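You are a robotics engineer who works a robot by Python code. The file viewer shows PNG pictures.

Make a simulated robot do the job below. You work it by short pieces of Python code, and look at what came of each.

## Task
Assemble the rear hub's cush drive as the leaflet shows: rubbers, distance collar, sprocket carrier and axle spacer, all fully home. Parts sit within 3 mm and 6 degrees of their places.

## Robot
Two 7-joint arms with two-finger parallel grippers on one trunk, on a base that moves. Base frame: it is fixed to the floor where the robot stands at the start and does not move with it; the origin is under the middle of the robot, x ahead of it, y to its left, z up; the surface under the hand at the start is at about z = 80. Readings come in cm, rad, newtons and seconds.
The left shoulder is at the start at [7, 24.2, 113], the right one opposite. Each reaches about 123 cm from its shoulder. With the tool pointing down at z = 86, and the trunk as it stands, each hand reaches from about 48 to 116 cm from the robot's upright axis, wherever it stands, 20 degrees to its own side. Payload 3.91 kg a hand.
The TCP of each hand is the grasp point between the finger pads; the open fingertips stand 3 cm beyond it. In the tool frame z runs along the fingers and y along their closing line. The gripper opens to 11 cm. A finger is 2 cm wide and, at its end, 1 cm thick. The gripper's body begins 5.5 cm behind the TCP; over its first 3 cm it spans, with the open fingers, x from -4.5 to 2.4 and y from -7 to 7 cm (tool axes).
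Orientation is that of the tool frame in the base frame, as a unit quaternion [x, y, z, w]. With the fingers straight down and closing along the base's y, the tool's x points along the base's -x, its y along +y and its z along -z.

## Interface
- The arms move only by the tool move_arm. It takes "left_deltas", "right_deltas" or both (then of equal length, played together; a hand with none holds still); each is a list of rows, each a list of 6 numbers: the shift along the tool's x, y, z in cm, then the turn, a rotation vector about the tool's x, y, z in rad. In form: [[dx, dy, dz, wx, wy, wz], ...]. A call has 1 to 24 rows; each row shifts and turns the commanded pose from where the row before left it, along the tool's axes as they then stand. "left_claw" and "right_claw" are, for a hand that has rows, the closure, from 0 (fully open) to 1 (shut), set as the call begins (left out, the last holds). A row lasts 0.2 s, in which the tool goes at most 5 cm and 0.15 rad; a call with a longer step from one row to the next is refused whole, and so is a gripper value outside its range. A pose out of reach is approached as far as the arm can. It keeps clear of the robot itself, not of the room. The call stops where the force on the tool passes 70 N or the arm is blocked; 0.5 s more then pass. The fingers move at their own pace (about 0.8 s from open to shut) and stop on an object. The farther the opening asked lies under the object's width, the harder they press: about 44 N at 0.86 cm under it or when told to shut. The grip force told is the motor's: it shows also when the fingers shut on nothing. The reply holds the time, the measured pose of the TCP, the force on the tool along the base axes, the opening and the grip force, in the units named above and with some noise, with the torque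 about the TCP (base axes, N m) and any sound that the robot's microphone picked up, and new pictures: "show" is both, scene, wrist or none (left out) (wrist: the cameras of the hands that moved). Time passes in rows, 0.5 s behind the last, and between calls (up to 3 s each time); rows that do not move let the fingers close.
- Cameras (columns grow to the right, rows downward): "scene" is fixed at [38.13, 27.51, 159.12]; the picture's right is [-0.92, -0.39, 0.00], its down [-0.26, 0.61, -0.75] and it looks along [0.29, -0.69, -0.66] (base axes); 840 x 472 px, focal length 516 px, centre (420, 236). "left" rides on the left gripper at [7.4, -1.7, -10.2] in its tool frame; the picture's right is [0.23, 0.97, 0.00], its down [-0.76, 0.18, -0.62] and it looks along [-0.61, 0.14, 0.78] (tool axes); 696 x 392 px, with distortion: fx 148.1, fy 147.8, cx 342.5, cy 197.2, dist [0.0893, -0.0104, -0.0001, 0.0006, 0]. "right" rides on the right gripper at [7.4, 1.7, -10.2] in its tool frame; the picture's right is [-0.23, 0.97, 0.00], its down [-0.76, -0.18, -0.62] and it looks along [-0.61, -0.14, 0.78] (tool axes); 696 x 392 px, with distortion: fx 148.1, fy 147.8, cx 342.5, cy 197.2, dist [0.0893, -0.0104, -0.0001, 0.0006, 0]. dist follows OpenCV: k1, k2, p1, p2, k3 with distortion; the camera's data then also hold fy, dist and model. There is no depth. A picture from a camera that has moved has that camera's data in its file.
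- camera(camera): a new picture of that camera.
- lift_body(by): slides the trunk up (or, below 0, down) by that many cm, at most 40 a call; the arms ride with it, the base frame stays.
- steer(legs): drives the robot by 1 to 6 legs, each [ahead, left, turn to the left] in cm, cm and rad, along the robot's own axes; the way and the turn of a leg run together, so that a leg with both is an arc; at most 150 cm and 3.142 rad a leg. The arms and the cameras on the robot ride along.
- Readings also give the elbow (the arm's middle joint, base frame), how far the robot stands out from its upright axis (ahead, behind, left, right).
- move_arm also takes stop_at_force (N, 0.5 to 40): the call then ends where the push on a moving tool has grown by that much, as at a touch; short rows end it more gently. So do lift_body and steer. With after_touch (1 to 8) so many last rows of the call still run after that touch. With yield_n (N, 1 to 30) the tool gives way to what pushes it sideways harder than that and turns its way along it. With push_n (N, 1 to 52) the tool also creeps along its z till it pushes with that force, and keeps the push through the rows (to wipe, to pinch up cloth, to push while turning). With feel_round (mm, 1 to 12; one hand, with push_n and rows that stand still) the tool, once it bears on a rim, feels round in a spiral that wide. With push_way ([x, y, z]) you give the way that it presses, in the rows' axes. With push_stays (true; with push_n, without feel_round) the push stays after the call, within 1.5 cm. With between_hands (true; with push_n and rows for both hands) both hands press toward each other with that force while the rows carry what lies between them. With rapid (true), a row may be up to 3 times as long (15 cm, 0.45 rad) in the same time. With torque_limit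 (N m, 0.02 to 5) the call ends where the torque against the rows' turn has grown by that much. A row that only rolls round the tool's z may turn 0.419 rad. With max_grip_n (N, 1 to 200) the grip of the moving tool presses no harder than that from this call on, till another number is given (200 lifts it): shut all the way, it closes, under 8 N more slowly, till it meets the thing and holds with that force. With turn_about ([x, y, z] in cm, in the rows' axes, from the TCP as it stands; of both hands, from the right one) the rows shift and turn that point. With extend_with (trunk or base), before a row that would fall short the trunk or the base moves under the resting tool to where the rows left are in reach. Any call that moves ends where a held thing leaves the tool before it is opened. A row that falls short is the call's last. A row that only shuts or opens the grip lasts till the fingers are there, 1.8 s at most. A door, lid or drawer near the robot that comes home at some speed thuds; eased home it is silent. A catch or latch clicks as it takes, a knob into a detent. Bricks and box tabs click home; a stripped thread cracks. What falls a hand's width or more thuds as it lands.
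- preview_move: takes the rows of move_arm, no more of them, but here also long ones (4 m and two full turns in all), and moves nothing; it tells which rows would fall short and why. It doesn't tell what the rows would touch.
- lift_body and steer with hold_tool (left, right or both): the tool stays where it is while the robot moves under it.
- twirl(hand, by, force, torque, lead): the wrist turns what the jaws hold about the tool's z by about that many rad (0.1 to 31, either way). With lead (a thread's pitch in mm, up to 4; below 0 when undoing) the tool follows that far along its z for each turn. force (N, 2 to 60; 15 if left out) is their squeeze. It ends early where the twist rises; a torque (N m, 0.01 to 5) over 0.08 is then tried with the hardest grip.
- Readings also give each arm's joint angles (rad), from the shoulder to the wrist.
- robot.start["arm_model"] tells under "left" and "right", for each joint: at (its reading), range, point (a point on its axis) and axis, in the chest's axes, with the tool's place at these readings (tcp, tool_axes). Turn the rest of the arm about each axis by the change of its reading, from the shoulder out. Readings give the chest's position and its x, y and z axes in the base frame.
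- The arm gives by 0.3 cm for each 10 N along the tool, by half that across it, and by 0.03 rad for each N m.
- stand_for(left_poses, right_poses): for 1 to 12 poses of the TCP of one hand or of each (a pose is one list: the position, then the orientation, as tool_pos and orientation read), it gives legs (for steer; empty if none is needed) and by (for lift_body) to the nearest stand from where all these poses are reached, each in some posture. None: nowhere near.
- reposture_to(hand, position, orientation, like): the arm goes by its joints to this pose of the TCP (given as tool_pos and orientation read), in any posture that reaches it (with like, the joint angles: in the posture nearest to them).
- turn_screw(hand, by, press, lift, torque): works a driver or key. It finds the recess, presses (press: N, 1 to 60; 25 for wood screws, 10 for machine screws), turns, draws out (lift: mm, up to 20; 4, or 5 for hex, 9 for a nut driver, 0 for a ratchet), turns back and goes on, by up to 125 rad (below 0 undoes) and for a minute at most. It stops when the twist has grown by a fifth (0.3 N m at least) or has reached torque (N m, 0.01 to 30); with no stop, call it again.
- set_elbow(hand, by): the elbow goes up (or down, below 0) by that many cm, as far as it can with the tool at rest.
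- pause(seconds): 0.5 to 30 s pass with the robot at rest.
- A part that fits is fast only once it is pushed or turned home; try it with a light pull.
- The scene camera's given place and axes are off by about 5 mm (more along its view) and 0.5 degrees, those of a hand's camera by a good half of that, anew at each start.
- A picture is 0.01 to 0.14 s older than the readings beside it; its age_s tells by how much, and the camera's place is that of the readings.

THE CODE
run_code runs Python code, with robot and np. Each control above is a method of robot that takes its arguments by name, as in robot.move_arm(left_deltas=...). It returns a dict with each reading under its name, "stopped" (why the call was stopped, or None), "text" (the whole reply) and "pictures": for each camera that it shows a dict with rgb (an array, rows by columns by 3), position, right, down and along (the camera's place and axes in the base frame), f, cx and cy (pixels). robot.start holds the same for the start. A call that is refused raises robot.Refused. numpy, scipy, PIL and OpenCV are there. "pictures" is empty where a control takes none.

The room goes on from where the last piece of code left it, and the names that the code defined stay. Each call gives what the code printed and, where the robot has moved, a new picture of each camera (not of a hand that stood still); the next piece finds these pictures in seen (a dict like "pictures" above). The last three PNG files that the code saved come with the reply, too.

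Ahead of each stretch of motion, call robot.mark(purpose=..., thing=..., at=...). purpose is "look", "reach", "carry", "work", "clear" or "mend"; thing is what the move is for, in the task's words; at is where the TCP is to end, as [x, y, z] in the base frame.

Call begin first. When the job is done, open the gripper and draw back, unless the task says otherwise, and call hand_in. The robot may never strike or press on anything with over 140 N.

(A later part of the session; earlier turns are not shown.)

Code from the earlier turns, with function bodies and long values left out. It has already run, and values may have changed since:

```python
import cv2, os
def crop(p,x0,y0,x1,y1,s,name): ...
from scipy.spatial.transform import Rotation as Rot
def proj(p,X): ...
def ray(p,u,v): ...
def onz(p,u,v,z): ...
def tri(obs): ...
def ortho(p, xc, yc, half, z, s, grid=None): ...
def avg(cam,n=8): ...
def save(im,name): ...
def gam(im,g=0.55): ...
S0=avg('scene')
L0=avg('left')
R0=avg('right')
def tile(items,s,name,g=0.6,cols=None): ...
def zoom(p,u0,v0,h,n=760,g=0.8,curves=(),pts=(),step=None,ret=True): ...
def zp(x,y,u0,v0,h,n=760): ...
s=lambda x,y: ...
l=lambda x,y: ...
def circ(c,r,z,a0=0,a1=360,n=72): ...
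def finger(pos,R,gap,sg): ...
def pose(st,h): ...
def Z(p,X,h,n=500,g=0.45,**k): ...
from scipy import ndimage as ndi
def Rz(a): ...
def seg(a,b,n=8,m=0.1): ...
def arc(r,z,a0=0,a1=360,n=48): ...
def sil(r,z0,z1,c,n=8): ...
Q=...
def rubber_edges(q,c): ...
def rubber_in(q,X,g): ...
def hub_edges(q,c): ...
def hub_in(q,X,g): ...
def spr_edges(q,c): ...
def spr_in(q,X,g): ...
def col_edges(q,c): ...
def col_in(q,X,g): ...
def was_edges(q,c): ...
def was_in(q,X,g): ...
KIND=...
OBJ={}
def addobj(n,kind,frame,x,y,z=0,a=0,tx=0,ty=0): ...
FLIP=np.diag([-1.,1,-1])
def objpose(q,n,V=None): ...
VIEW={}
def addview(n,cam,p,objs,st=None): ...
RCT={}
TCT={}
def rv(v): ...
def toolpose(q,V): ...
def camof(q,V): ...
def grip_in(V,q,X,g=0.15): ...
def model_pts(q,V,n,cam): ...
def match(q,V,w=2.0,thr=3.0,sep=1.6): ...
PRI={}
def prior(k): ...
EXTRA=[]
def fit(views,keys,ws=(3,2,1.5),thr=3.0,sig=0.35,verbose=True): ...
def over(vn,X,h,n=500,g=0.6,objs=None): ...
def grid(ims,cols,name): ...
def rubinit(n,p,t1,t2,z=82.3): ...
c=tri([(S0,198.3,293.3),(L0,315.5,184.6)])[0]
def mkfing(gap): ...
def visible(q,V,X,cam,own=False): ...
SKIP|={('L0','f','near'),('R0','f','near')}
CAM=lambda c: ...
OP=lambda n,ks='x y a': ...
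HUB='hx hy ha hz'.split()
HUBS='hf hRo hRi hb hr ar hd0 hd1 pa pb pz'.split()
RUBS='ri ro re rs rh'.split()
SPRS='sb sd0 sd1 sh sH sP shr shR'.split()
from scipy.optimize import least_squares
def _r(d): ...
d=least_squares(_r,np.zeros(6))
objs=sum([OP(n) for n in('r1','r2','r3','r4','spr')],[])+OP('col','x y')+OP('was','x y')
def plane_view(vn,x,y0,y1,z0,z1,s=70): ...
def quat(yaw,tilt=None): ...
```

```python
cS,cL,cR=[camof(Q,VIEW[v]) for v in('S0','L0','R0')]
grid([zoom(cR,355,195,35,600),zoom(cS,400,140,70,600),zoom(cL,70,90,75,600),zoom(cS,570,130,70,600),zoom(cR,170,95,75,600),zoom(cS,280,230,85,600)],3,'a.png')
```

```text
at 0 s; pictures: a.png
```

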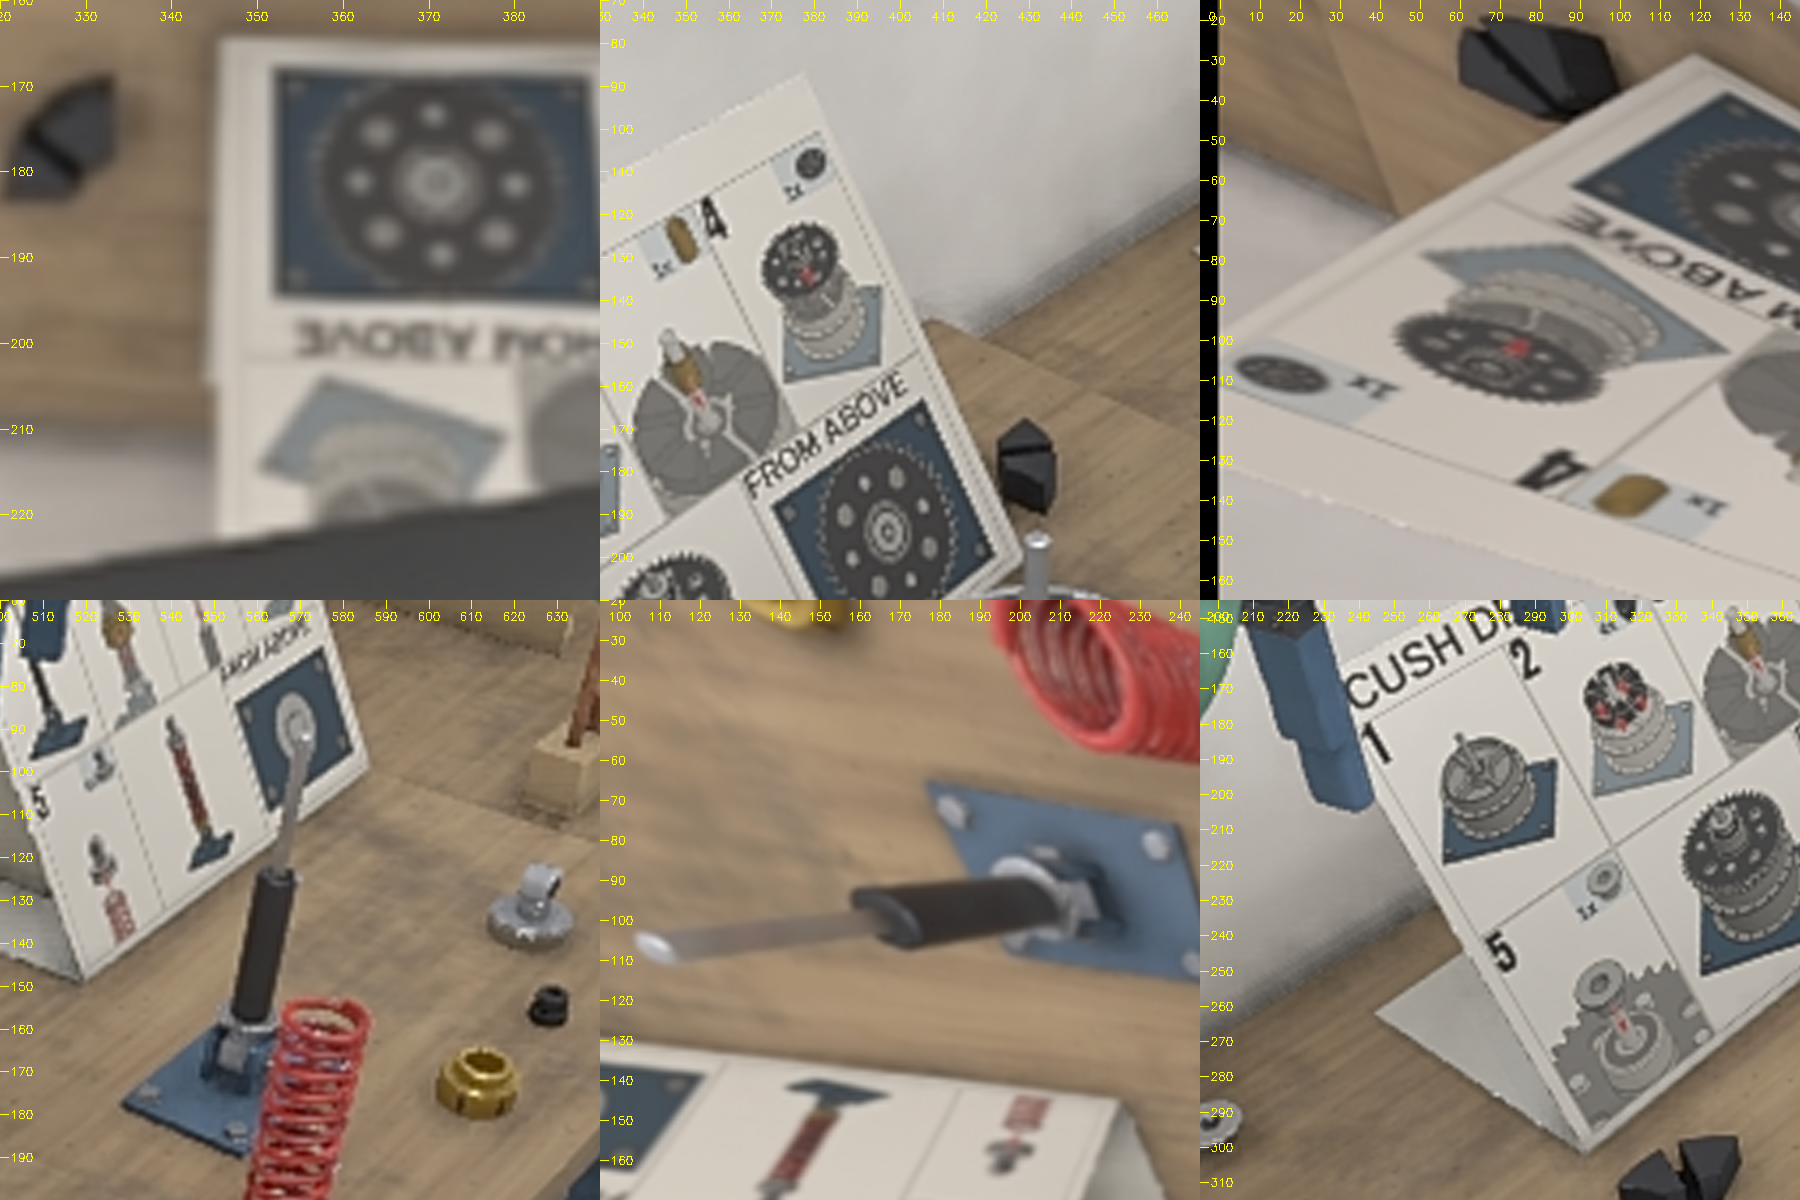

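```python
BR=tri([(cS,428.8,199.5),(cL,119,28.5),(cR,345.8,164.6)]); print('BR',BR)
BL=tri([(cS,304.3,301),(cL,301.5,130),(cR,471,166)]); print('BL',BL)
print('picTR',tri([(cS,405.2,163),(cL,87.5,61.5),(cR,351.8,194.5)]))
print('picBR',tri([(cS,423,200),(cL,127,38),(cR,352,168)]))
pTR=tri([(cS,405.2,163),(cL,87.5,61.5),(cR,351.8,194.5)])[0]
BR=BR[0];BL=BL[0]
nL=np.cross(BR-BL,pTR-BL); nL/=np.linalg.norm(nL); print(nL)
def onpl(p,u,v): d=ray(p,u,v); return p['position']+d*((BL-p['position'])@nL)/(d@nL)
TR=onpl(cS,377.5,87); TL=TR+BL-BR; print('TR',TR,'TL',TL, proj(cS,TL), proj(cL,TL))
print('foot',onz(cS,245,262,80.1))
print('rod',tri([(cS,571,92),(cR,108,107)]),'spring',tri([(cS,576,157),(cR,211,40)]))
print('wall',onz(cS,170,290,80.1),onz(cS,250,252,80.1),onz(cS,410,145,80.1))
a,b=np.meshgrid(np.linspace(0,1,85),np.linspace(0,1,65)); LEAF=(BL+a[...,None]*(BR-BL)+b[...,None]*(TL-BL)).reshape(-1,3)
def boxdist(Y,lo,hi): return np.linalg.norm(np.maximum(0,np.maximum(np.array(lo)-Y,Y-np.array(hi))),axis=1).min()
def clear(hand,pos,R,gap=5,pts=None):
    Y=((LEAF if pts is None else pts)-pos)@R; cy=1.7 if hand=='right' else -1.7
    return dict(fing=round(boxdist(Y,[-1.2,-gap/2-1.6,-5.5],[1.2,gap/2+1.6,3]),1),body=round(boxdist(Y,[-4.5,-7.2,-8.5],[2.6,7.2,-5]),1),up=round(boxdist(Y,[-5.5,-7.5,-17],[4,7.5,-8.5]),1),cam=round(boxdist(Y,[5,cy-2.8,-15],[11.5,cy+2.8,-8.5]),1))
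def TR_(yaw): return Rz(yaw)@FLIP
for n,h,ps in(('r4','right',(-58,122)),('r2','left',(51.7,-128.3)),('r1','left',(2.3,))):
    t,R=objpose(Q,n); g=t+R@[3.85,0,4.7]
    for y in ps: print(n,y,clear(h,g,TR_(y)))
for a,h,y in((-18.3,'right',-108.3),(-18.3,'left',71.7),(71.7,'left',-18.3),(-108.3,'left',-18.3),(161.7,'right',-108.3)):
    print(a,h,clear(h,np.array([68,-49.8,92.3])+Rz(a)@[3.85,0,0],TR_(y)))
for y in(0,-18,30,70): print('was',y,clear('left',np.array([107.2,-20.3,83.3]),TR_(y)))
```

```text
BR (array([ 75.83, -67.9 ,  80.56]), [array([0.1, 0.4]), array([-0.7, -0. ]), array([0.1, 0.1])])
BL (array([ 86.67, -27.43,  80.49]), [array([0.1, 0.1]), array([ 0.1, -0.3]), array([-0.2,  0.4])])
picTR (array([ 81.81, -67.45,  90.27]), [array([0.2, 0. ]), array([ 0.2, -0. ]), array([0. , 0.2])])
picBR (array([ 76.87, -66.03,  81.66]), [array([-0.7, -0.4]), array([-0.2, -0.5]), array([-0.1, -0.3])])
[-0.83  0.22  0.5 ]
TR [ 90.3  -71.76 106.28] TL [101.14 -31.3  106.21] [225.99 169.48] [261.92 210.83]
foot [105.12 -32.46  80.1 ]
rod (array([ 49.82, -98.25, 100.47]), [array([ 0.2, -0.1]), array([0.8, 0.4])]) spring (array([ 44.46, -83.83,  91.22]), [array([-0.4,  0.1]), array([-0.7, -0.8])])
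wall [114.43 -19.68  80.1 ] [106.06 -35.53  80.1 ] [ 90.8  -90.48  80.1 ]
r4 -58 {'fing': np.float64(2.8), 'body': np.float64(0.0), 'up': np.float64(0.0), 'cam': np.float64(2.8)}
r4 122 {'fing': np.float64(2.8), 'body': np.float64(0.0), 'up': np.float64(0.0), 'cam': np.float64(9.0)}
r2 51.7 {'fing': np.float64(2.7), 'body': np.float64(3.1), 'up': np.float64(4.3), 'cam': np.float64(10.2)}
r2 -128.3 {'fing': np.float64(2.7), 'body': np.float64(3.7), 'up': np.float64(4.8), 'cam': np.float64(9.9)}
r1 2.3 {'fing': np.float64(8.7), 'body': np.float64(7.0), 'up': np.float64(7.5), 'cam': np.float64(14.8)}
-18.3 right {'fing': np.float64(8.1), 'body': np.float64(9.4), 'up': np.float64(10.8), 'cam': np.float64(13.0)}
-18.3 left {'fing': np.float64(8.1), 'body': np.float64(9.3), 'up': np.float64(10.7), 'cam': np.float64(13.8)}
71.7 left {'fing': np.float64(13.6), 'body': np.float64(14.6), 'up': np.float64(15.5), 'cam': np.float64(24.9)}
-108.3 left {'fing': np.float64(14.0), 'body': np.float64(15.0), 'up': np.float64(15.9), 'cam': np.float64(25.2)}
161.7 right {'fing': np.float64(14.7), 'body': np.float64(16.0), 'up': np.float64(17.4), 'cam': np.float64(19.7)}
was 0 {'fing': np.float64(13.8), 'body': np.float64(10.4), 'up': np.float64(5.5), 'cam': np.float64(4.9)}
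was -18 {'fing': np.float64(13.0), 'body': np.float64(8.9), 'up': np.float64(5.2), 'cam': np.float64(8.1)}
was 30 {'fing': np.float64(15.5), 'body': np.float64(13.0), 'up': np.float64(8.5), 'cam': np.float64(2.3)}
was 70 {'fing': np.float64(13.7), 'body': np.float64(10.8), 'up': np.float64(8.7), 'cam': np.float64(4.8)}
at 0 s; pictures: none, as the robot has not moved
```

```python
from scipy.spatial.transform import Slerp
from scipy.interpolate import PchipInterpolator
ST=dict(robot.start); LOG=[]
CMD={h:pose(robot.start,h) for h in('left','right')}
def upd(r):
    ST.update({k:v for k,v in r.items() if k!='pictures'}); LOG.append({k:v for k,v in r.items() if k!='pictures'}); return r
def Rt(yaw,lean=0): return Rz(yaw)@FLIP@rv([0,lean,0])
def plan(start,wps,v=3.2,w=0.11,n=None,ease=True):
    ps=[np.array(start[0],float)]+[np.array(p,float) for p,_ in wps]; Rs=[start[1]]+[R for _,R in wps]
    rr=Rot.from_matrix(np.array(Rs))
    c=[max(np.linalg.norm(ps[i+1]-ps[i])/v,(rr[i].inv()*rr[i+1]).magnitude()/w,1e-3) for i in range(len(wps))]
    s=np.concatenate([[0],np.cumsum(c)]); f=PchipInterpolator(s,np.array(ps)) if len(wps)>1 else (lambda t:ps[0]+np.outer(t/s[-1],ps[1]-ps[0])); sl=Slerp(s,rr)
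    n=n or max(1,int(np.ceil(s[-1]))+(2 if ease and s[-1]>1 else 0))
    k=np.arange(n)+.5; sp=np.minimum(1,np.minimum(k,n-k)/2.0) if ease else np.ones(n)
    t=np.minimum(np.cumsum(sp)/sp.sum()*s[-1],s[-1])
    return list(zip(f(t),sl(t).as_matrix()))
def torows(start,poses):
    p,R=start; rows=[]
    for p2,R2 in poses:
        rows.append([float(a) for a in list(R.T@(p2-p))+list(Rot.from_matrix(R.T@R2).as_rotvec())]); p,R=p2,R2
    return rows
def claw(gap): return float(np.clip(1-gap/11,0,1))
def status(r,h):
    p,R=pose(r,h); e=Rot.from_matrix(R@CMD[h][1].T).as_rotvec(degrees=True)
    print(h,'t',r['t'],'pos',p,'err',p-CMD[h][0],'rot',e,'F',r[h+'_contact_force'],'T',r[h+'_wrist_torque'],'gap',r[h+'_finger_gap'],'grip',r[h+'_gripper_force'],'stopped',r['stopped'])
    print('   q',r[h+'_joint angles'],'elbow',r[h+'_elbow'],'chest',r['chest position'],[l for l in r['text'].split('\n') if ':' not in l or 'sound' in l or 'short' in l or 'heard' in l])
def move(h,wps,gap=None,v=3.2,w=0.11,n=None,ease=True,hold=0,pre=0,dry=False,**kw):
    poses=plan(CMD[h],wps,v,w,n,ease); rows=[[0.]*6]*pre+torows(CMD[h],poses)+[[0.]*6]*hold
    if dry:
        print(len(rows),'rows; max',np.max(np.linalg.norm(np.array(rows)[:,:3],axis=1)),np.max(np.linalg.norm(np.array(rows)[:,3:],axis=1)),'leaflet',min(min(clear(h,p,R).values()) for p,R in poses))
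        print(robot.preview_move(**{h+'_deltas':rows})['text']); return
    a={h+'_deltas':rows}
    if gap is not None: a[h+'_claw']=claw(gap)
    r=upd(robot.move_arm(**a,**kw)); CMD[h]=poses[-1]; status(r,h)
    if r['stopped']: CMD[h]=pose(r,h); print(r['text'])
    return r
def rubgrip(n,z): t,R=objpose(Q,n); return t+R@[3.85,0,z]
g=rubgrip('r3',10.5); print(g)
move('right',[(g,Rt(Q['r3.a']-90))],dry=True)
robot.mark(purpose='reach',thing='cush rubber',at=[float(a) for a in rubgrip('r3',4.7)])
r=move('right',[(g,Rt(Q['r3.a']-90))],gap=5.2)
print(r['text'])
```

```text
[ 54.04 -65.11  90.58]
14 rows; max 2.3206143455540276 0.10104983766886354 leaflet 19.1
every row is in reach
right t 3.9 pos [ 54.12 -64.98  90.94] err [0.08 0.13 0.36] rot [-0.22  0.29 -0.  ] F [0.7, -0.2, 0.6] T [0.01, -0.01, -0.04] gap 5.23 grip 0.0 stopped None
   q [1.367, 1.67, -1.417, 2.028, 1.557, -1.517, 1.571] elbow [5.55, -78.36, 113.39] chest [1.0, -0.67, 112.55] []
t: 3.9
left_tool_pos: [77.62, -15.59, 124.24]
left_orientation: [-0.001, 1.0, 0.001, -0.001]
left_contact_force: [-0.4, 0.6, -0.7]
left_wrist_torque: [0.0, 0.01, 0.01]
left_finger_gap: 10.98
left_gripper_force: 0.0
left_joint angles: [1.899, 0.166, -1.428, 1.354, -1.295, 1.82, -1.894]
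left_elbow: [57.78, 29.64, 130.43]
right_tool_pos: [54.12, -64.98, 90.94]
right_orientation: [0.57, 0.822, -0.003, -0.001]
right_contact_force: [0.7, -0.2, 0.6]
right_wrist_torque: [0.01, -0.01, -0.04]
right_finger_gap: 5.23
right_gripper_force: 0.0
right_joint angles: [1.367, 1.67, -1.417, 2.028, 1.557, -1.517, 1.571]
right_elbow: [5.55, -78.36, 113.39]
right joints allow a turn about the tool's z of: [1.396, -4.538]
trunk travel left (down, up): [-57.5, 36.5]
robot x, y, heading: [0.12, -0.02, -0.001]
stands out: [83.3, 27.0, 37.3, 86.7]
chest position: [1.0, -0.67, 112.55]
chest axes: [[1.0, 0.0, -0.008], [0.0, 1.0, 0.0052], [0.008, -0.0052, 1.0]]
at 4 s; pictures: scene, right
```

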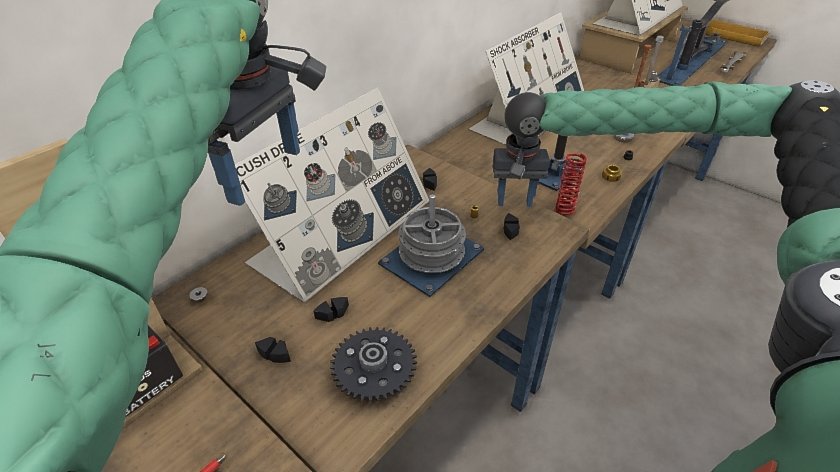

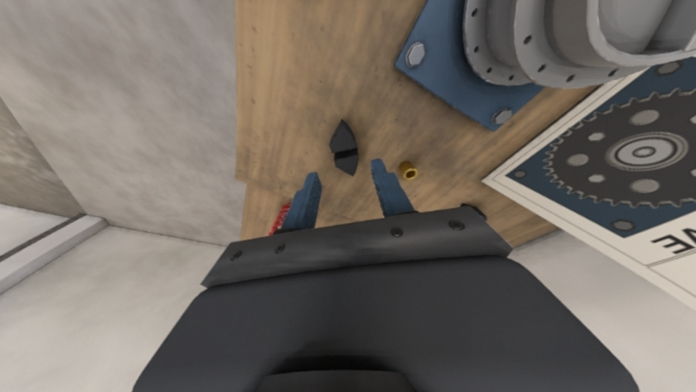

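```python
def snap(n,cam,objs,k=5,fing=True):
    p=avg(cam,k); objs=list(objs)
    if cam!='scene':
        tp,tR=pose(ST,cam); Rc=np.stack([p['right'],p['down'],p['along']],1)
        print('mount',tR.T@(p['position']-tp),'rot',Rot.from_matrix(tR.T@Rc@RCT[cam].T).as_rotvec(degrees=True))
        MOUNT.setdefault(cam,[]).append((tR.T@(p['position']-tp),Rot.from_matrix(tR.T@Rc@RCT[cam].T).as_rotvec(degrees=True)))
        if fing:
            KIND['f'+n]=mkfing(ST[cam+'_finger_gap']); addobj('f'+n,'f'+n,'tool',0,0); objs.append('f'+n); SKIP.add((n,'f'+n,'near'))
    return addview(n,cam,p,objs,ST)
MOUNT={}
snap('R1','right',['hub','r3','col'])
Q['hRo']=6.0
grid([over('R1','r3',40,600),over('R1','col',20,600),over('R1',(345,190),70,600),over('R1',(520,80),150,600)],2,'a.png')
print(seen['right']['position'],VIEW['R1']['p']['position'])
```

```text
mount [  7.18   1.72 -10.35] rot [-0.15  0.02 -0.18]
[ 53.27 -57.61 101.27] [ 53.27 -57.61 101.27]
at 4 s; pictures: a.png
```

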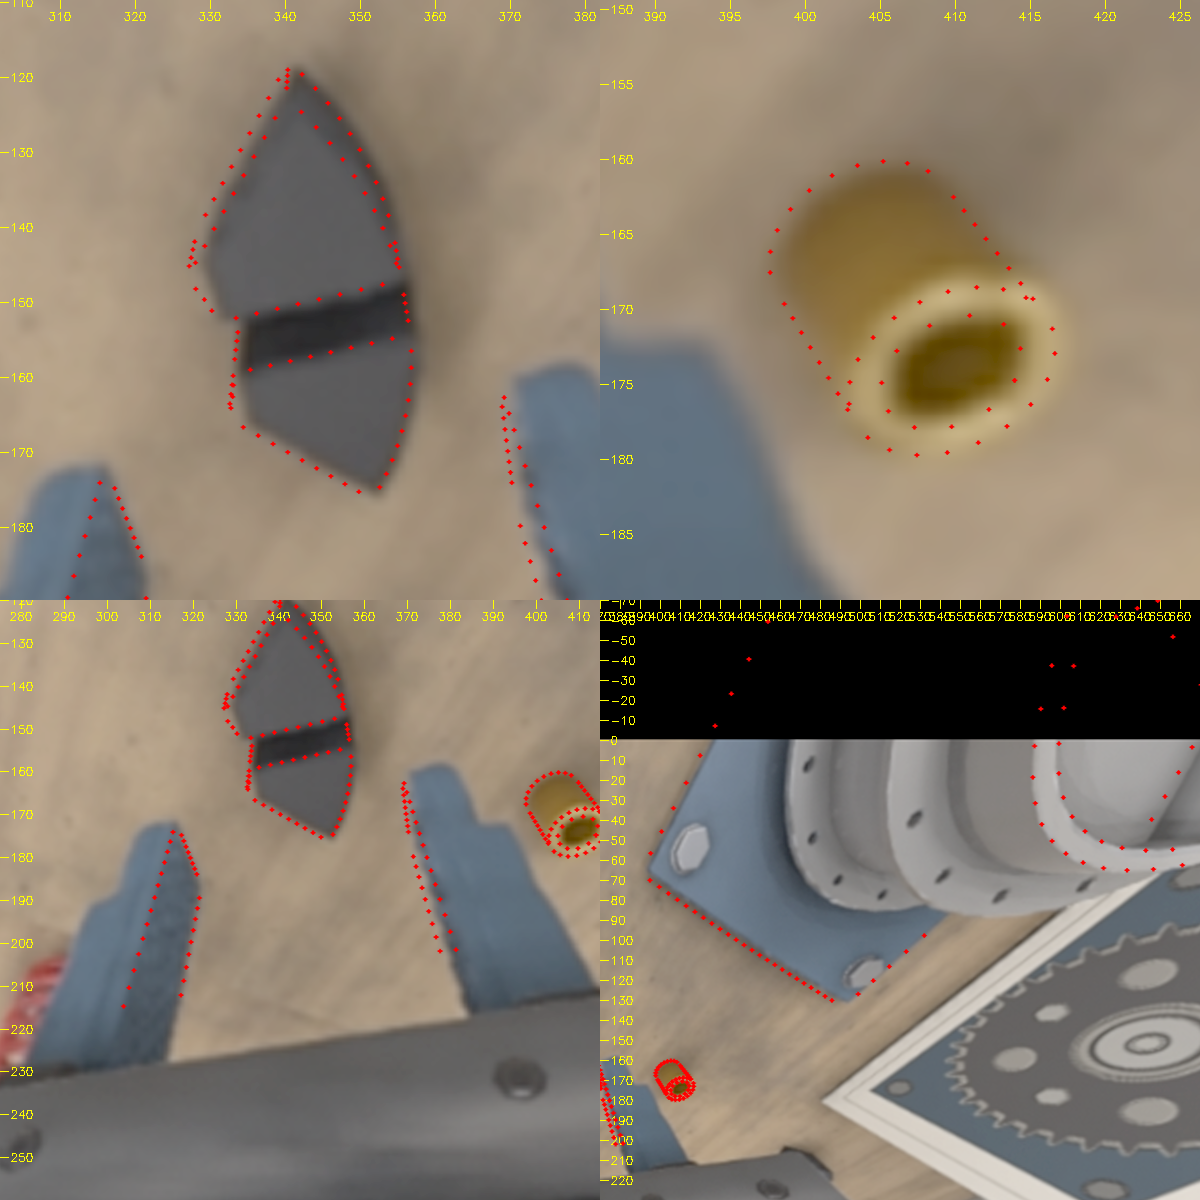

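```python
VP=lambda v:['%s.v%d'%(v,k) for k in range(6)]
PRI.update(fg=(0,0.05),pp=(-0.5,0.3))
SKIP|={('S0','hub','rimo'),('S0','hub','rimi')}
allk=objs+HUB+HUBS+RUBS+SPRS+CAM('scene')+CAM('left')+CAM('right')+['zt','fw','ftz','fg','cr','ch','ci','wr','wh']
fit(['S0','L0','R0','R1'],allk+VP('R1')+VP('R0')+VP('L0'),ws=(3,2,1.5,1.5))
grid([over('R1','r3',40,600),over('R1','col',20,600),over('R1',(345,190),70,600),over('R1',(520,80),150,600),over('R0','hub',50,600),over('S0','hub',50,600)],3,'a.png')
print(rubgrip('r3',0))
```

```text
r1.x=85.22(0.04)  r1.y=-18.61(0.08)  r1.a=92.48(0.29)  r2.x=76.88(0.07)  r2.y=-24.66(0.06)  r2.a=-38.09(0.28)  r3.x=50.47(0.07)  r3.y=-66.49(0.04)  r3.a=20.73(0.24)  r4.x=82.11(0.08)  r4.y=-73.25(0.07)  r4.a=-148.01(0.51)  spr.x=66.48(0.03)  spr.y=-18.50(0.02)  spr.a=1.82(0.12)  col.x=63.74(0.03)  col.y=-66.85(0.03)  was.x=107.11(0.07)  was.y=-20.19(0.06)  hx=67.98(0.02)  hy=-49.76(0.02)  ha=-18.04(0.08)  hz=89.22(0.09)  hf=87.58(0.09)  hRo=6.09(0.01)  hRi=5.68(0.01)  hb=2.12(0.01)  hr=0.39(0.01)  ar=0.55(0.02)  hd0=0.89(0.02)  hd1=1.45(0.01)  pa=7.58(0.01)  pb=9.62(0.01)  pz=80.47(0.09)  ri=2.51(0.07)  ro=5.68(0.07)  re=0.60(0.05)  rs=0.47(0.01)  rh=2.39(0.02)  sb=2.36(0.01)  sd0=1.16(0.01)  sd1=1.85(0.01)  sh=0.59(0.01)  sH=5.03(0.02)  sP=2.50(0.02)  shr=0.67(0.01)  shR=4.59(0.01)  scene0=-0.27(0.09)  scene1=-0.26(0.03)  scene2=0.17(0.11)  scene3=0.26(0.03)  scene4=-0.31(0.04)  scene5=-0.34(0.05)  left0=0.44(0.03)  left1=-0.03(0.02)  left2=-0.25(0.09)  left3=0.05(0.06)  left4=0.01(0.07)  left5=0.02(0.05)  right0=0.25(0.02)  right1=-0.20(0.02)  right2=0.26(0.08)  right3=0.01(0.05)  right4=-0.07(0.05)  right5=-0.08(0.05)  zt=80.10(0.09)  fw=0.96(0.01)  ftz=3.01(0.08)  fg=0.07(0.01)  cr=0.91(0.01)  ch=2.38(0.04)  ci=0.56(0.02)  wr=1.68(0.03)  wh=1.53(0.05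)
{'S0': (833, 0.16), 'L0': (430, 0.11), 'R0': (671, 0.17), 'R1': (203, 0.18)}
[ 54.07 -65.12  80.1 ]
at 4 s; pictures: a.png
```

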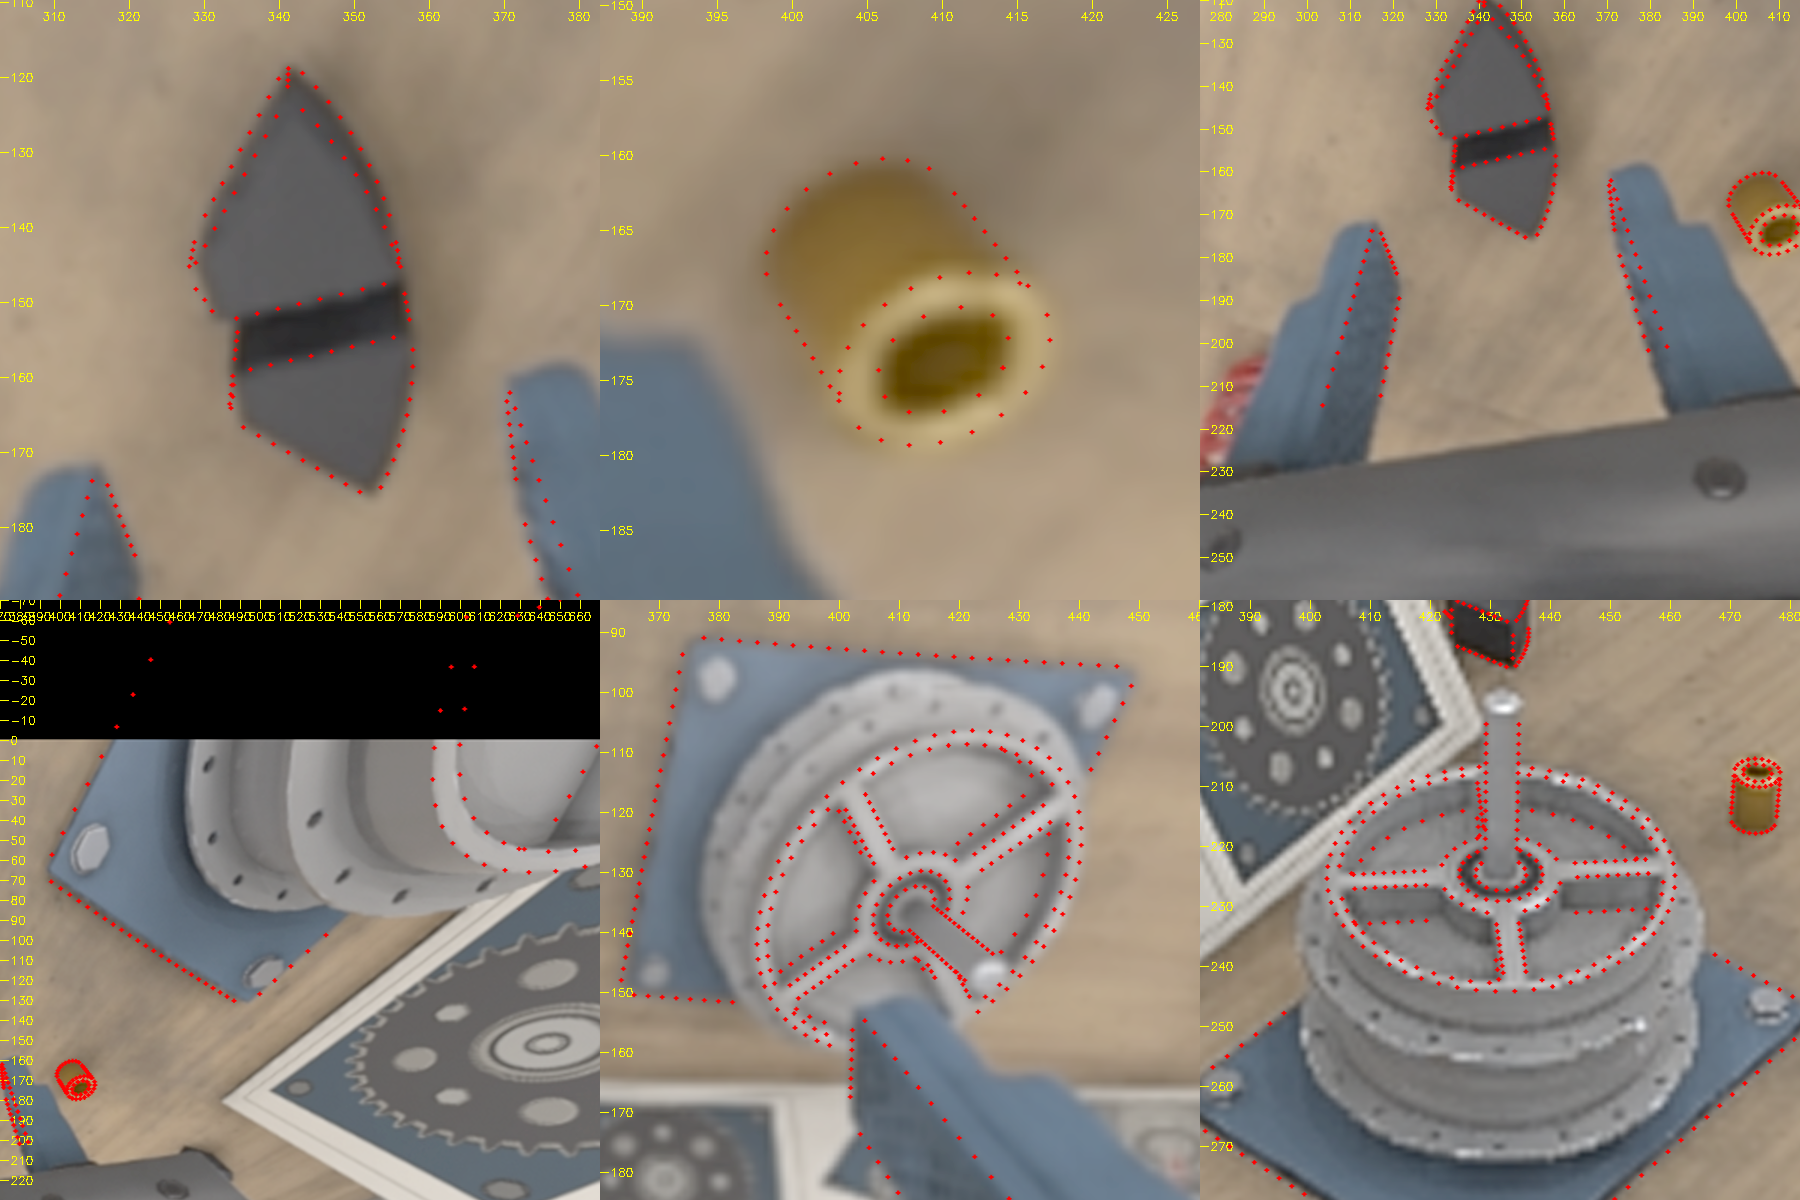

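```python
def campose(h,p=None):
    p=p or robot.camera(camera=h)['pictures'][h]
    Rc=np.stack([p['right'],p['down'],p['along']],1); U,_,Vt=np.linalg.svd(Rc@RCT[h].T); tR=U@Vt
    return p['position']-tR@TCT[h],tR
def sync(h): CMD[h]=campose(h); return CMD[h]
def rubgrip(n,z):
    t,R=objpose(Q,n); return t+R@[(Q['ro']-0.02+np.sqrt(Q['ri']**2-.9))/2,0,z]
print(sync('right'))
g=rubgrip('r3',4.6); print(g)
r=move('right',[(g,Rt(Q['r3.a']-90))],v=2.0)
print(campose('right')[0])
snap('R2','right',['hub','r3','col'])
grid([over('R2','r3',60,700),over('R2','col',25,700)],2,'a.png')
```

```text
(array([ 54.18, -64.97,  90.86]), array([[-0.35,  0.94, -0.  ],
       [ 0.94,  0.35, -0.  ],
       [-0.  , -0.  , -1.  ]]))
[ 54.21 -65.07  84.7 ]
right t 5.5 pos [ 54.02 -65.1   84.74] err [-0.19 -0.03  0.04] rot [-0.07 -0.09 -0.2 ] F [0.4, 0.9, 0.9] T [0.0, -0.02, 0.01] gap 5.23 grip 0.1 stopped None
   q [1.29, 1.662, -1.47, 2.018, 1.508, -1.391, 1.576] elbow [6.05, -78.52, 113.18] chest [0.99, -0.67, 112.55] []
[ 53.99 -64.96  84.68]
mount [  7.32   1.71 -10.38] rot [-0.02  0.08 -0.09]
at 6 s; pictures: scene, right, a.png
```

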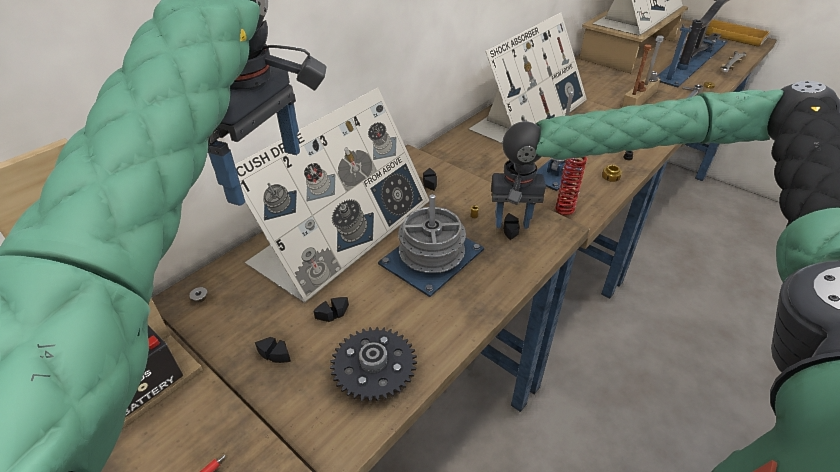

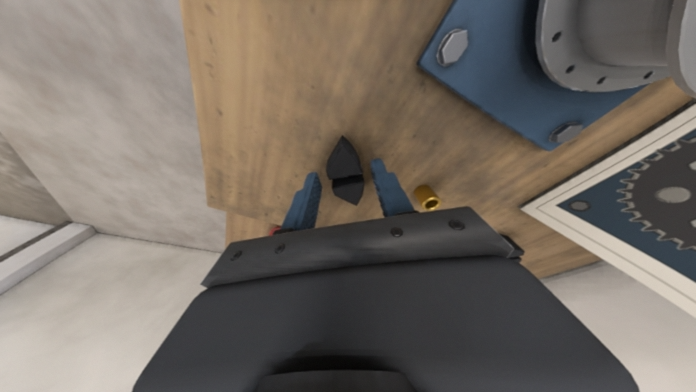

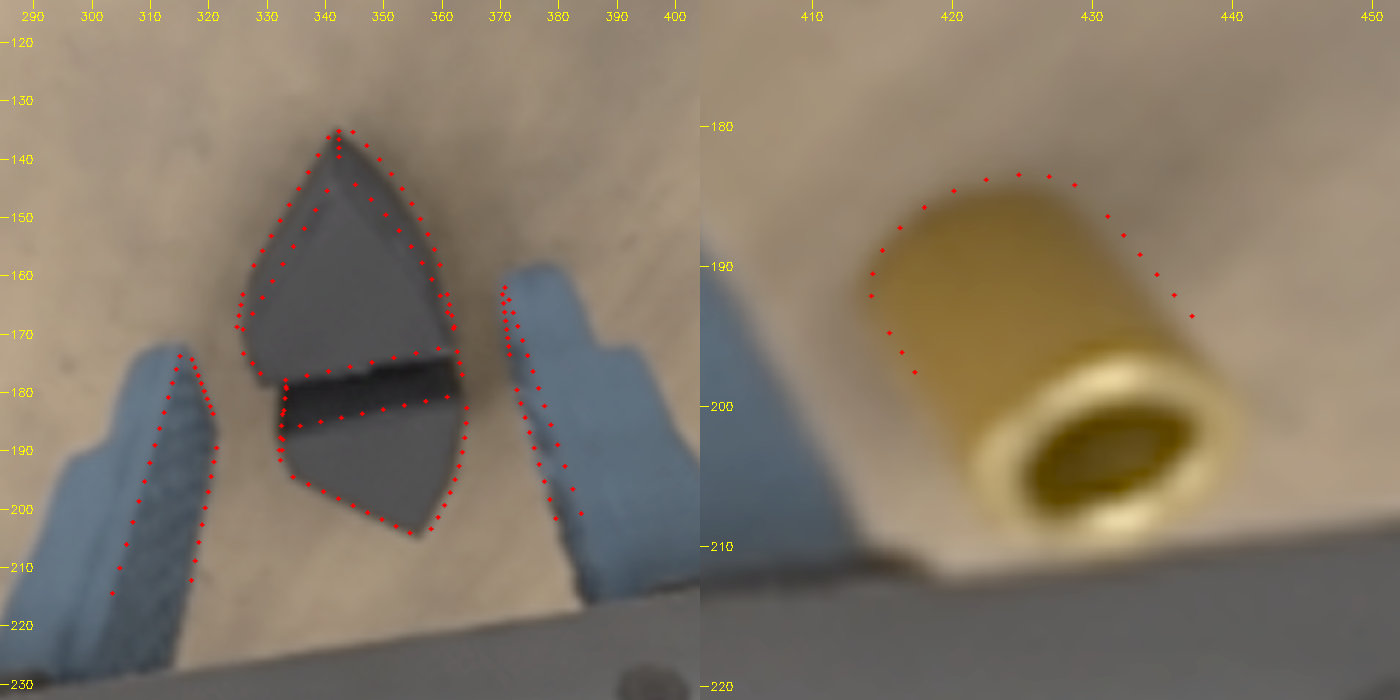

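```python
fit(['S0','L0','R0','R1','R2'],allk+VP('R2')+VP('R1')+VP('R0')+VP('L0'),ws=(2,1.5,1.5))
tp,tR=toolpose(Q,VIEW['R2']); g=rubgrip('r3',4.6); print(tp,g,tR.T@(g-tp),Rot.from_matrix(tR@Rt(Q['r3.a']-90).T).as_rotvec(degrees=True))
```

```text
r1.x=85.20(0.04)  r1.y=-18.52(0.08)  r1.a=92.47(0.29)  r2.x=76.94(0.06)  r2.y=-24.72(0.05)  r2.a=-38.06(0.28)  r3.x=50.53(0.06)  r3.y=-66.51(0.04)  r3.a=20.78(0.17)  r4.x=82.05(0.07)  r4.y=-73.33(0.06)  r4.a=-147.96(0.51)  spr.x=66.45(0.03)  spr.y=-18.51(0.02)  spr.a=1.84(0.12)  col.x=63.73(0.03)  col.y=-66.90(0.03)  was.x=107.12(0.06)  was.y=-20.17(0.06)  hx=67.97(0.02)  hy=-49.77(0.02)  ha=-17.85(0.07)  hz=89.21(0.09)  hf=87.57(0.09)  hRo=6.10(0.01)  hRi=5.68(0.01)  hb=2.13(0.01)  hr=0.38(0.01)  ar=0.55(0.02)  hd0=0.90(0.02)  hd1=1.46(0.01)  pa=7.57(0.01)  pb=9.61(0.01)  pz=80.49(0.09)  ri=2.43(0.06)  ro=5.61(0.06)  re=0.54(0.05)  rs=0.47(0.01)  rh=2.39(0.02)  sb=2.36(0.01)  sd0=1.16(0.01)  sd1=1.85(0.01)  sh=0.59(0.01)  sH=5.04(0.02)  sP=2.51(0.02)  shr=0.67(0.01)  shR=4.59(0.01)  scene0=-0.31(0.08)  scene1=-0.25(0.03)  scene2=0.21(0.11)  scene3=0.27(0.03)  scene4=-0.29(0.03)  scene5=-0.31(0.05)  left0=0.44(0.03)  left1=-0.04(0.02)  left2=-0.25(0.09)  left3=0.04(0.06)  left4=0.03(0.07)  left5=-0.01(0.05)  right0=0.28(0.02)  right1=-0.19(0.01)  right2=0.26(0.08)  right3=0.07(0.04)  right4=-0.14(0.05)  right5=-0.10(0.05)  zt=80.06(0.09)  fw=0.96(0.01)  ftz=3.01(0.08)  fg=0.08(0.01)  cr=0.92(0.01)  ch=2.43(0.03)  ci=0.57(0.02)  wr=1.68(0.03)  wh=1.53(0.05)
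{'S0': (833, 0.16), 'L0': (429, 0.11), 'R0': (676, 0.18), 'R1': (201, 0.18), 'R2': (146, 0.16)}
[ 54.01 -64.91  84.68] [ 54.19 -65.12  84.66] [-0.25  0.1   0.02] [ 0.02 -0.08 -0.15]
at 6 s; pictures: none, as the robot has not moved
```

```python
sync('right')
r=move('right',[(g,Rt(Q['r3.a']-90))],gap=0,n=2,hold=3,max_grip_n=22)
print(campose('right')[0])
def pocket(k): return Q['ha']+90*k
def hubpt(a,r,z): return np.array([Q['hx'],Q['hy'],z])+Rz(a)@[r,0,0]
if 2.7<r['right_finger_gap']<3.6:
    aA=pocket(0); sync('right'); p0=CMD['right'][0]
    robot.mark(purpose='carry',thing='cush rubber',at=[float(a) for a in hubpt(aA,3.9,92.2)])
    wps=[(p0+[0,0,5],Rt(Q['r3.a']-90)),(np.array([58,-62.5,95.0]),Rt(-78)),(np.array([68.5,-57.5,96]),Rt(-100)),(hubpt(aA,4.3,94.8),Rt(aA-90))]
    r=move('right',wps,v=2.6)
```

```text
right t 6.7 pos [ 54.32 -65.31  84.67] err [ 0.13 -0.19  0.01] rot [-0.16 -0.03 -0.17] F [-0.5, -0.4, -0.1] T [0.02, -0.02, 0.03] gap 3.34 grip 20.8 stopped None
   q [1.288, 1.658, -1.468, 2.009, 1.508, -1.393, 1.571] elbow [6.06, -78.52, 113.38] chest [0.99, -0.66, 112.55] []
[ 54.25 -65.24  84.63]
right t 10.2 pos [ 71.91 -51.08  95.  ] err [-0.15  0.01  0.2 ] rot [ 0.16 -0.03  0.29] F [0.5, -0.3, -1.6] T [0.06, 0.04, 0.0] gap 3.3 grip 20.0 stopped None
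   q [1.508, 1.26, -1.461, 1.836, 1.559, -1.618, 2.452] elbow [26.74, -74.62, 112.08] chest [1.09, -0.49, 113.1] []
at 10 s; pictures: scene, right
```

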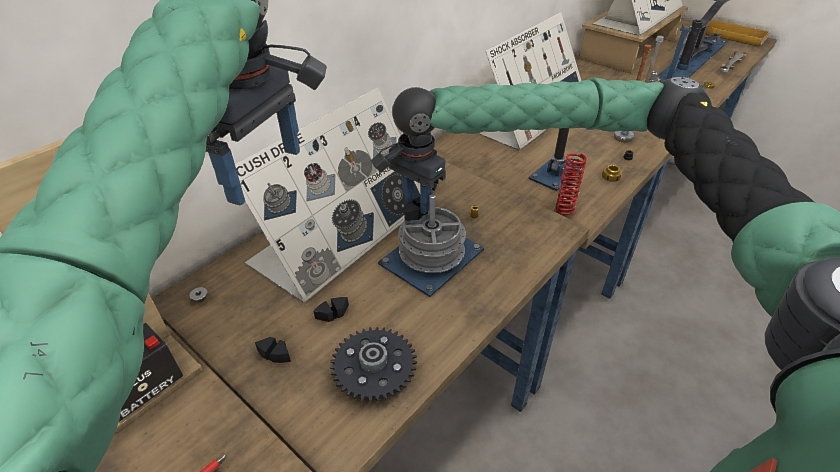

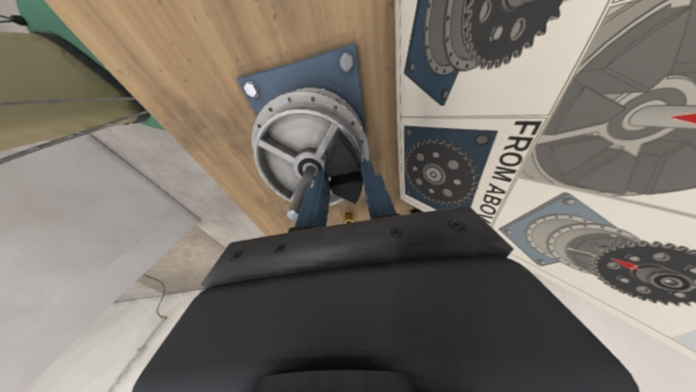

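```python
addobj('h3','rub','tool',0,-3.9,-4.6,90)
snap('R3','right',['hub','h3'])
grid([over('R3',(320,150),85,900),zoom(VIEW['R3']['p'],325,170,55,900,0.5)],2,'a.png')
save(zoom(VIEW['R3']['p'],600,130,110,800,0.8)[::-1,::-1].copy(),'b.png')
```

```text
mount [  7.33   1.87 -10.27] rot [-0.08 -0.17  0.07]
at 10 s; pictures: a.png, b.png
```

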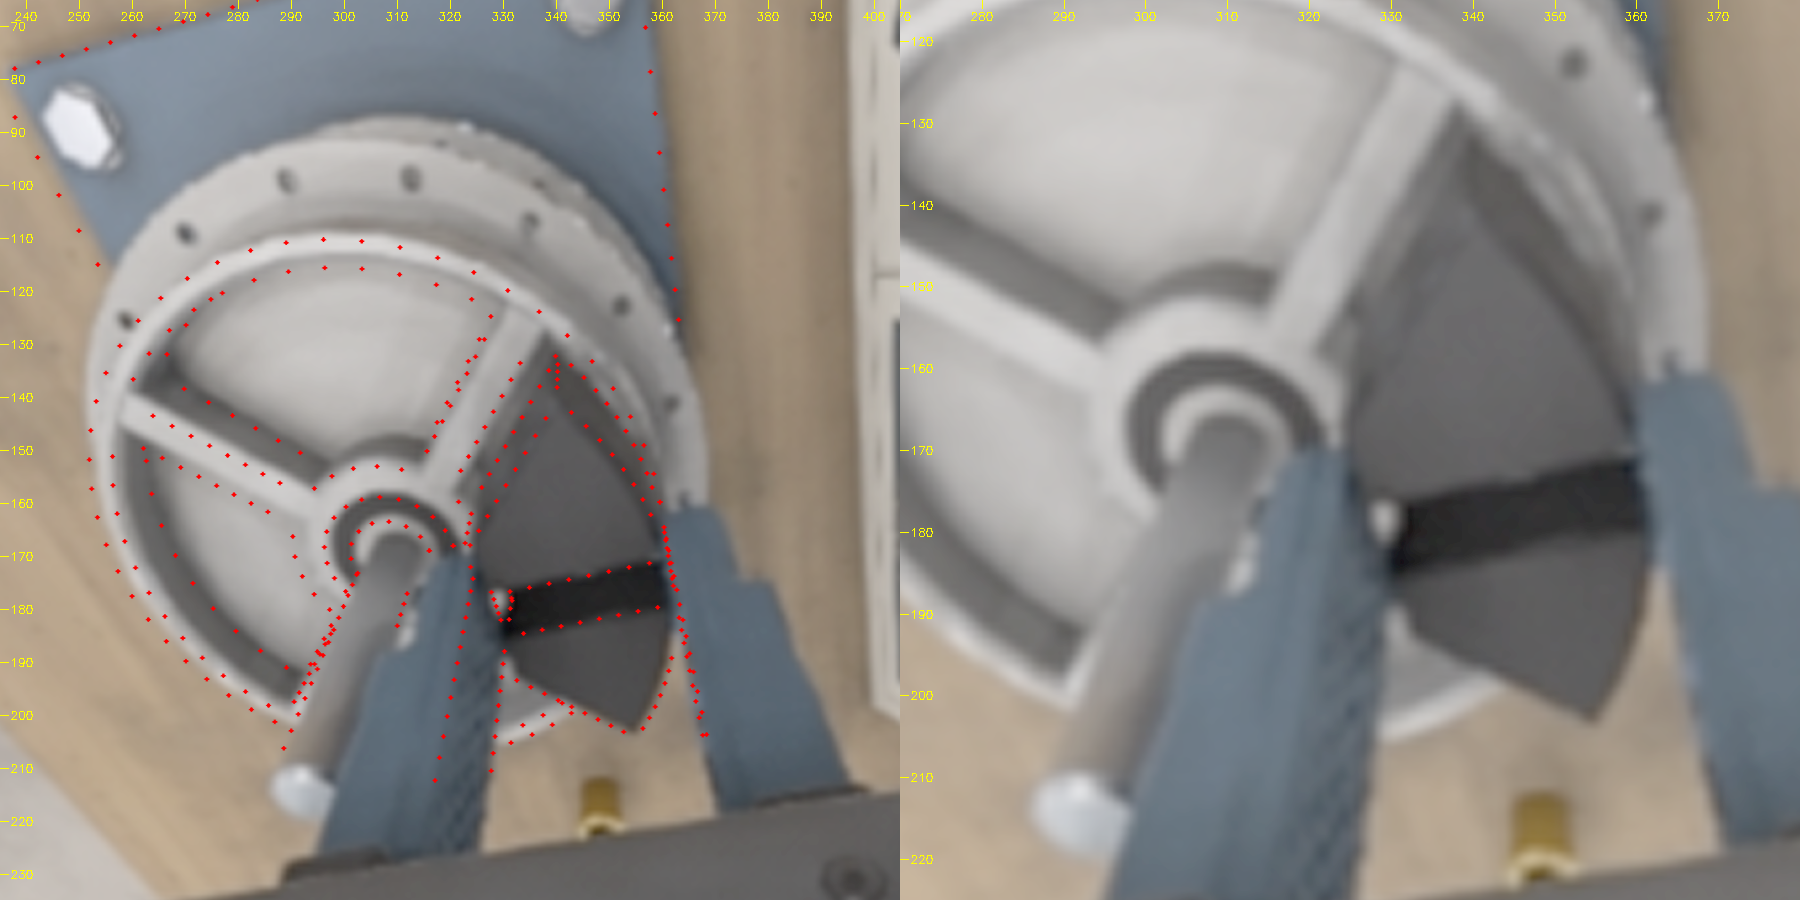

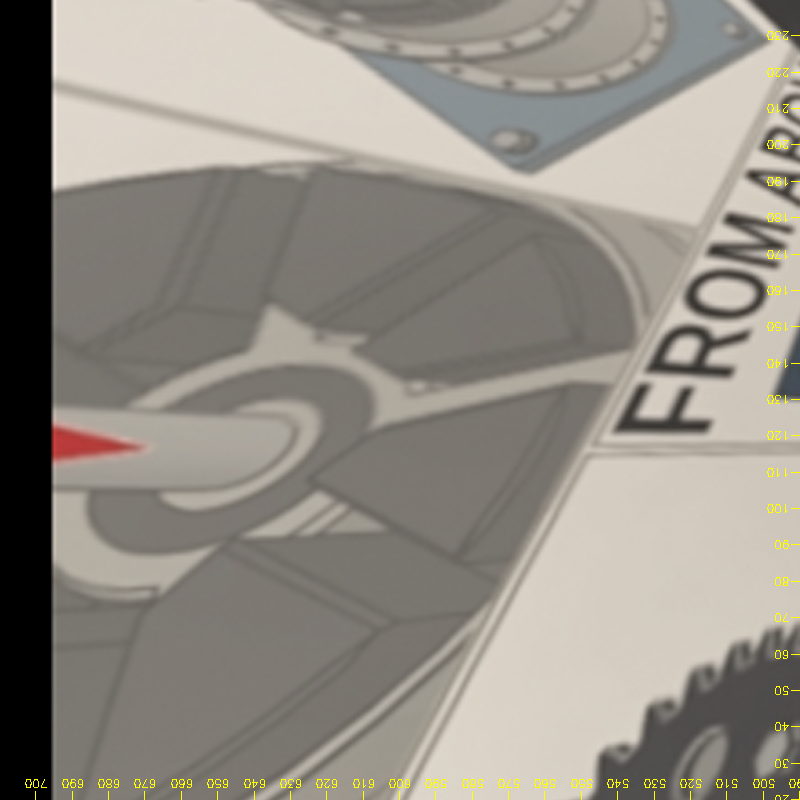

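```python
_prior=prior
def prior(k):
    if '.v' in k: return (0,0.05 if int(k[-1])<3 else 0.08)
    return _prior(k)
PRI.update({'h3.tx':(0,1.5),'h3.ty':(0,1.5),'h3.z':(-4.62,0.05)})
fit(['R3'],VP('R3'),ws=(4,3))
VS=['S0','L0','R0','R1','R2','R3']
fit(VS,allk+sum([VP(v) for v in VS[1:]],[])+OP('h3','x y z a tx ty'),ws=(3,2,1.5,1.5))
for v in VS[1:]: print(v,np.array([Q[k] for k in VP(v)]))
def rel(n,vn):
    t,R=objpose(Q,n,VIEW[vn]); th,Rh=objpose(Q,'hub')
    return t,np.degrees(np.arctan2(R[1,0],R[0,0])),R[:,2]
print(rel('h3','R3'),Q['hx'],Q['hy'],Q['ha'])
grid([over('R3',(320,150),85,900),over('R3',(325,170),55,900,0.5)],2,'a.png')
```

```text
{'R3': (279, 0.4)}
r1.x=85.23(0.04)  r1.y=-18.51(0.07)  r1.a=92.54(0.29)  r2.x=76.95(0.06)  r2.y=-24.69(0.05)  r2.a=-38.04(0.28)  r3.x=50.53(0.06)  r3.y=-66.52(0.04)  r3.a=20.87(0.18)  r4.x=82.10(0.07)  r4.y=-73.32(0.06)  r4.a=-147.92(0.50)  spr.x=66.46(0.04)  spr.y=-18.49(0.03)  spr.a=1.87(0.12)  col.x=63.76(0.03)  col.y=-66.92(0.04)  was.x=107.20(0.07)  was.y=-20.13(0.06)  hx=68.00(0.02)  hy=-49.77(0.03)  ha=-17.97(0.07)  hz=89.26(0.06)  hf=87.52(0.06)  hRo=6.11(0.01)  hRi=5.71(0.01)  hb=2.12(0.01)  hr=0.38(0.01)  ar=0.55(0.01)  hd0=0.91(0.01)  hd1=1.46(0.01)  pa=7.58(0.01)  pb=9.58(0.01)  pz=80.50(0.07)  ri=2.45(0.06)  ro=5.62(0.06)  re=0.55(0.04)  rs=0.48(0.01)  rh=2.42(0.02)  sb=2.36(0.01)  sd0=1.17(0.01)  sd1=1.85(0.01)  sh=0.59(0.01)  sH=5.08(0.02)  sP=2.55(0.02)  shr=0.67(0.01)  shR=4.59(0.01)  scene0=-0.39(0.10)  scene1=-0.27(0.03)  scene2=0.38(0.10)  scene3=0.33(0.03)  scene4=-0.29(0.04)  scene5=-0.26(0.05)  left0=0.44(0.03)  left1=-0.05(0.03)  left2=-0.34(0.06)  left3=0.03(0.09)  left4=0.04(0.10)  left5=-0.04(0.08)  right0=0.25(0.02)  right1=-0.18(0.02)  right2=0.14(0.06)  right3=0.08(0.05)  right4=0.08(0.06)  right5=-0.12(0.06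)  zt=80.06(0.06)  fw=0.97(0.01)  ftz=2.93(0.06)  fg=0.08(0.01)  cr=0.93(0.01)  ch=2.43(0.03)  ci=0.57(0.02)  wr=1.68(0.03)  wh=1.54(0.05)  h3.x=-0.06(0.04)  h3.y=-3.89(0.06)  h3.z=-4.65(0.05)  h3.a=91.05(0.33)  h3.tx=2.41(0.55)  h3.ty=1.31(0.47)
{'S0': (833, 0.11), 'L0': (429, 0.11), 'R0': (672, 0.17), 'R1': (201, 0.18), 'R2': (143, 0.17), 'R3': (273, 0.24)}
L0 [ 0.02  0.02  0.01 -0.01  0.    0.01]
R0 [ 0.07 -0.01 -0.03  0.04 -0.15  0.07]
R1 [-0.02 -0.07 -0.04  0.02  0.02 -0.16]
R2 [ 0.03  0.06 -0.03 -0.04  0.03  0.11]
R3 [-0.11 -0.03  0.11  0.15 -0.03  0.02]
(array([ 68.3 , -49.8 ,  90.32]), np.float64(-16.60017819904326), array([-0.05, -0.01,  1.  ])) 67.99726301194741 -49.77445855379252 -17.972222743148798
at 10 s; pictures: a.png
```

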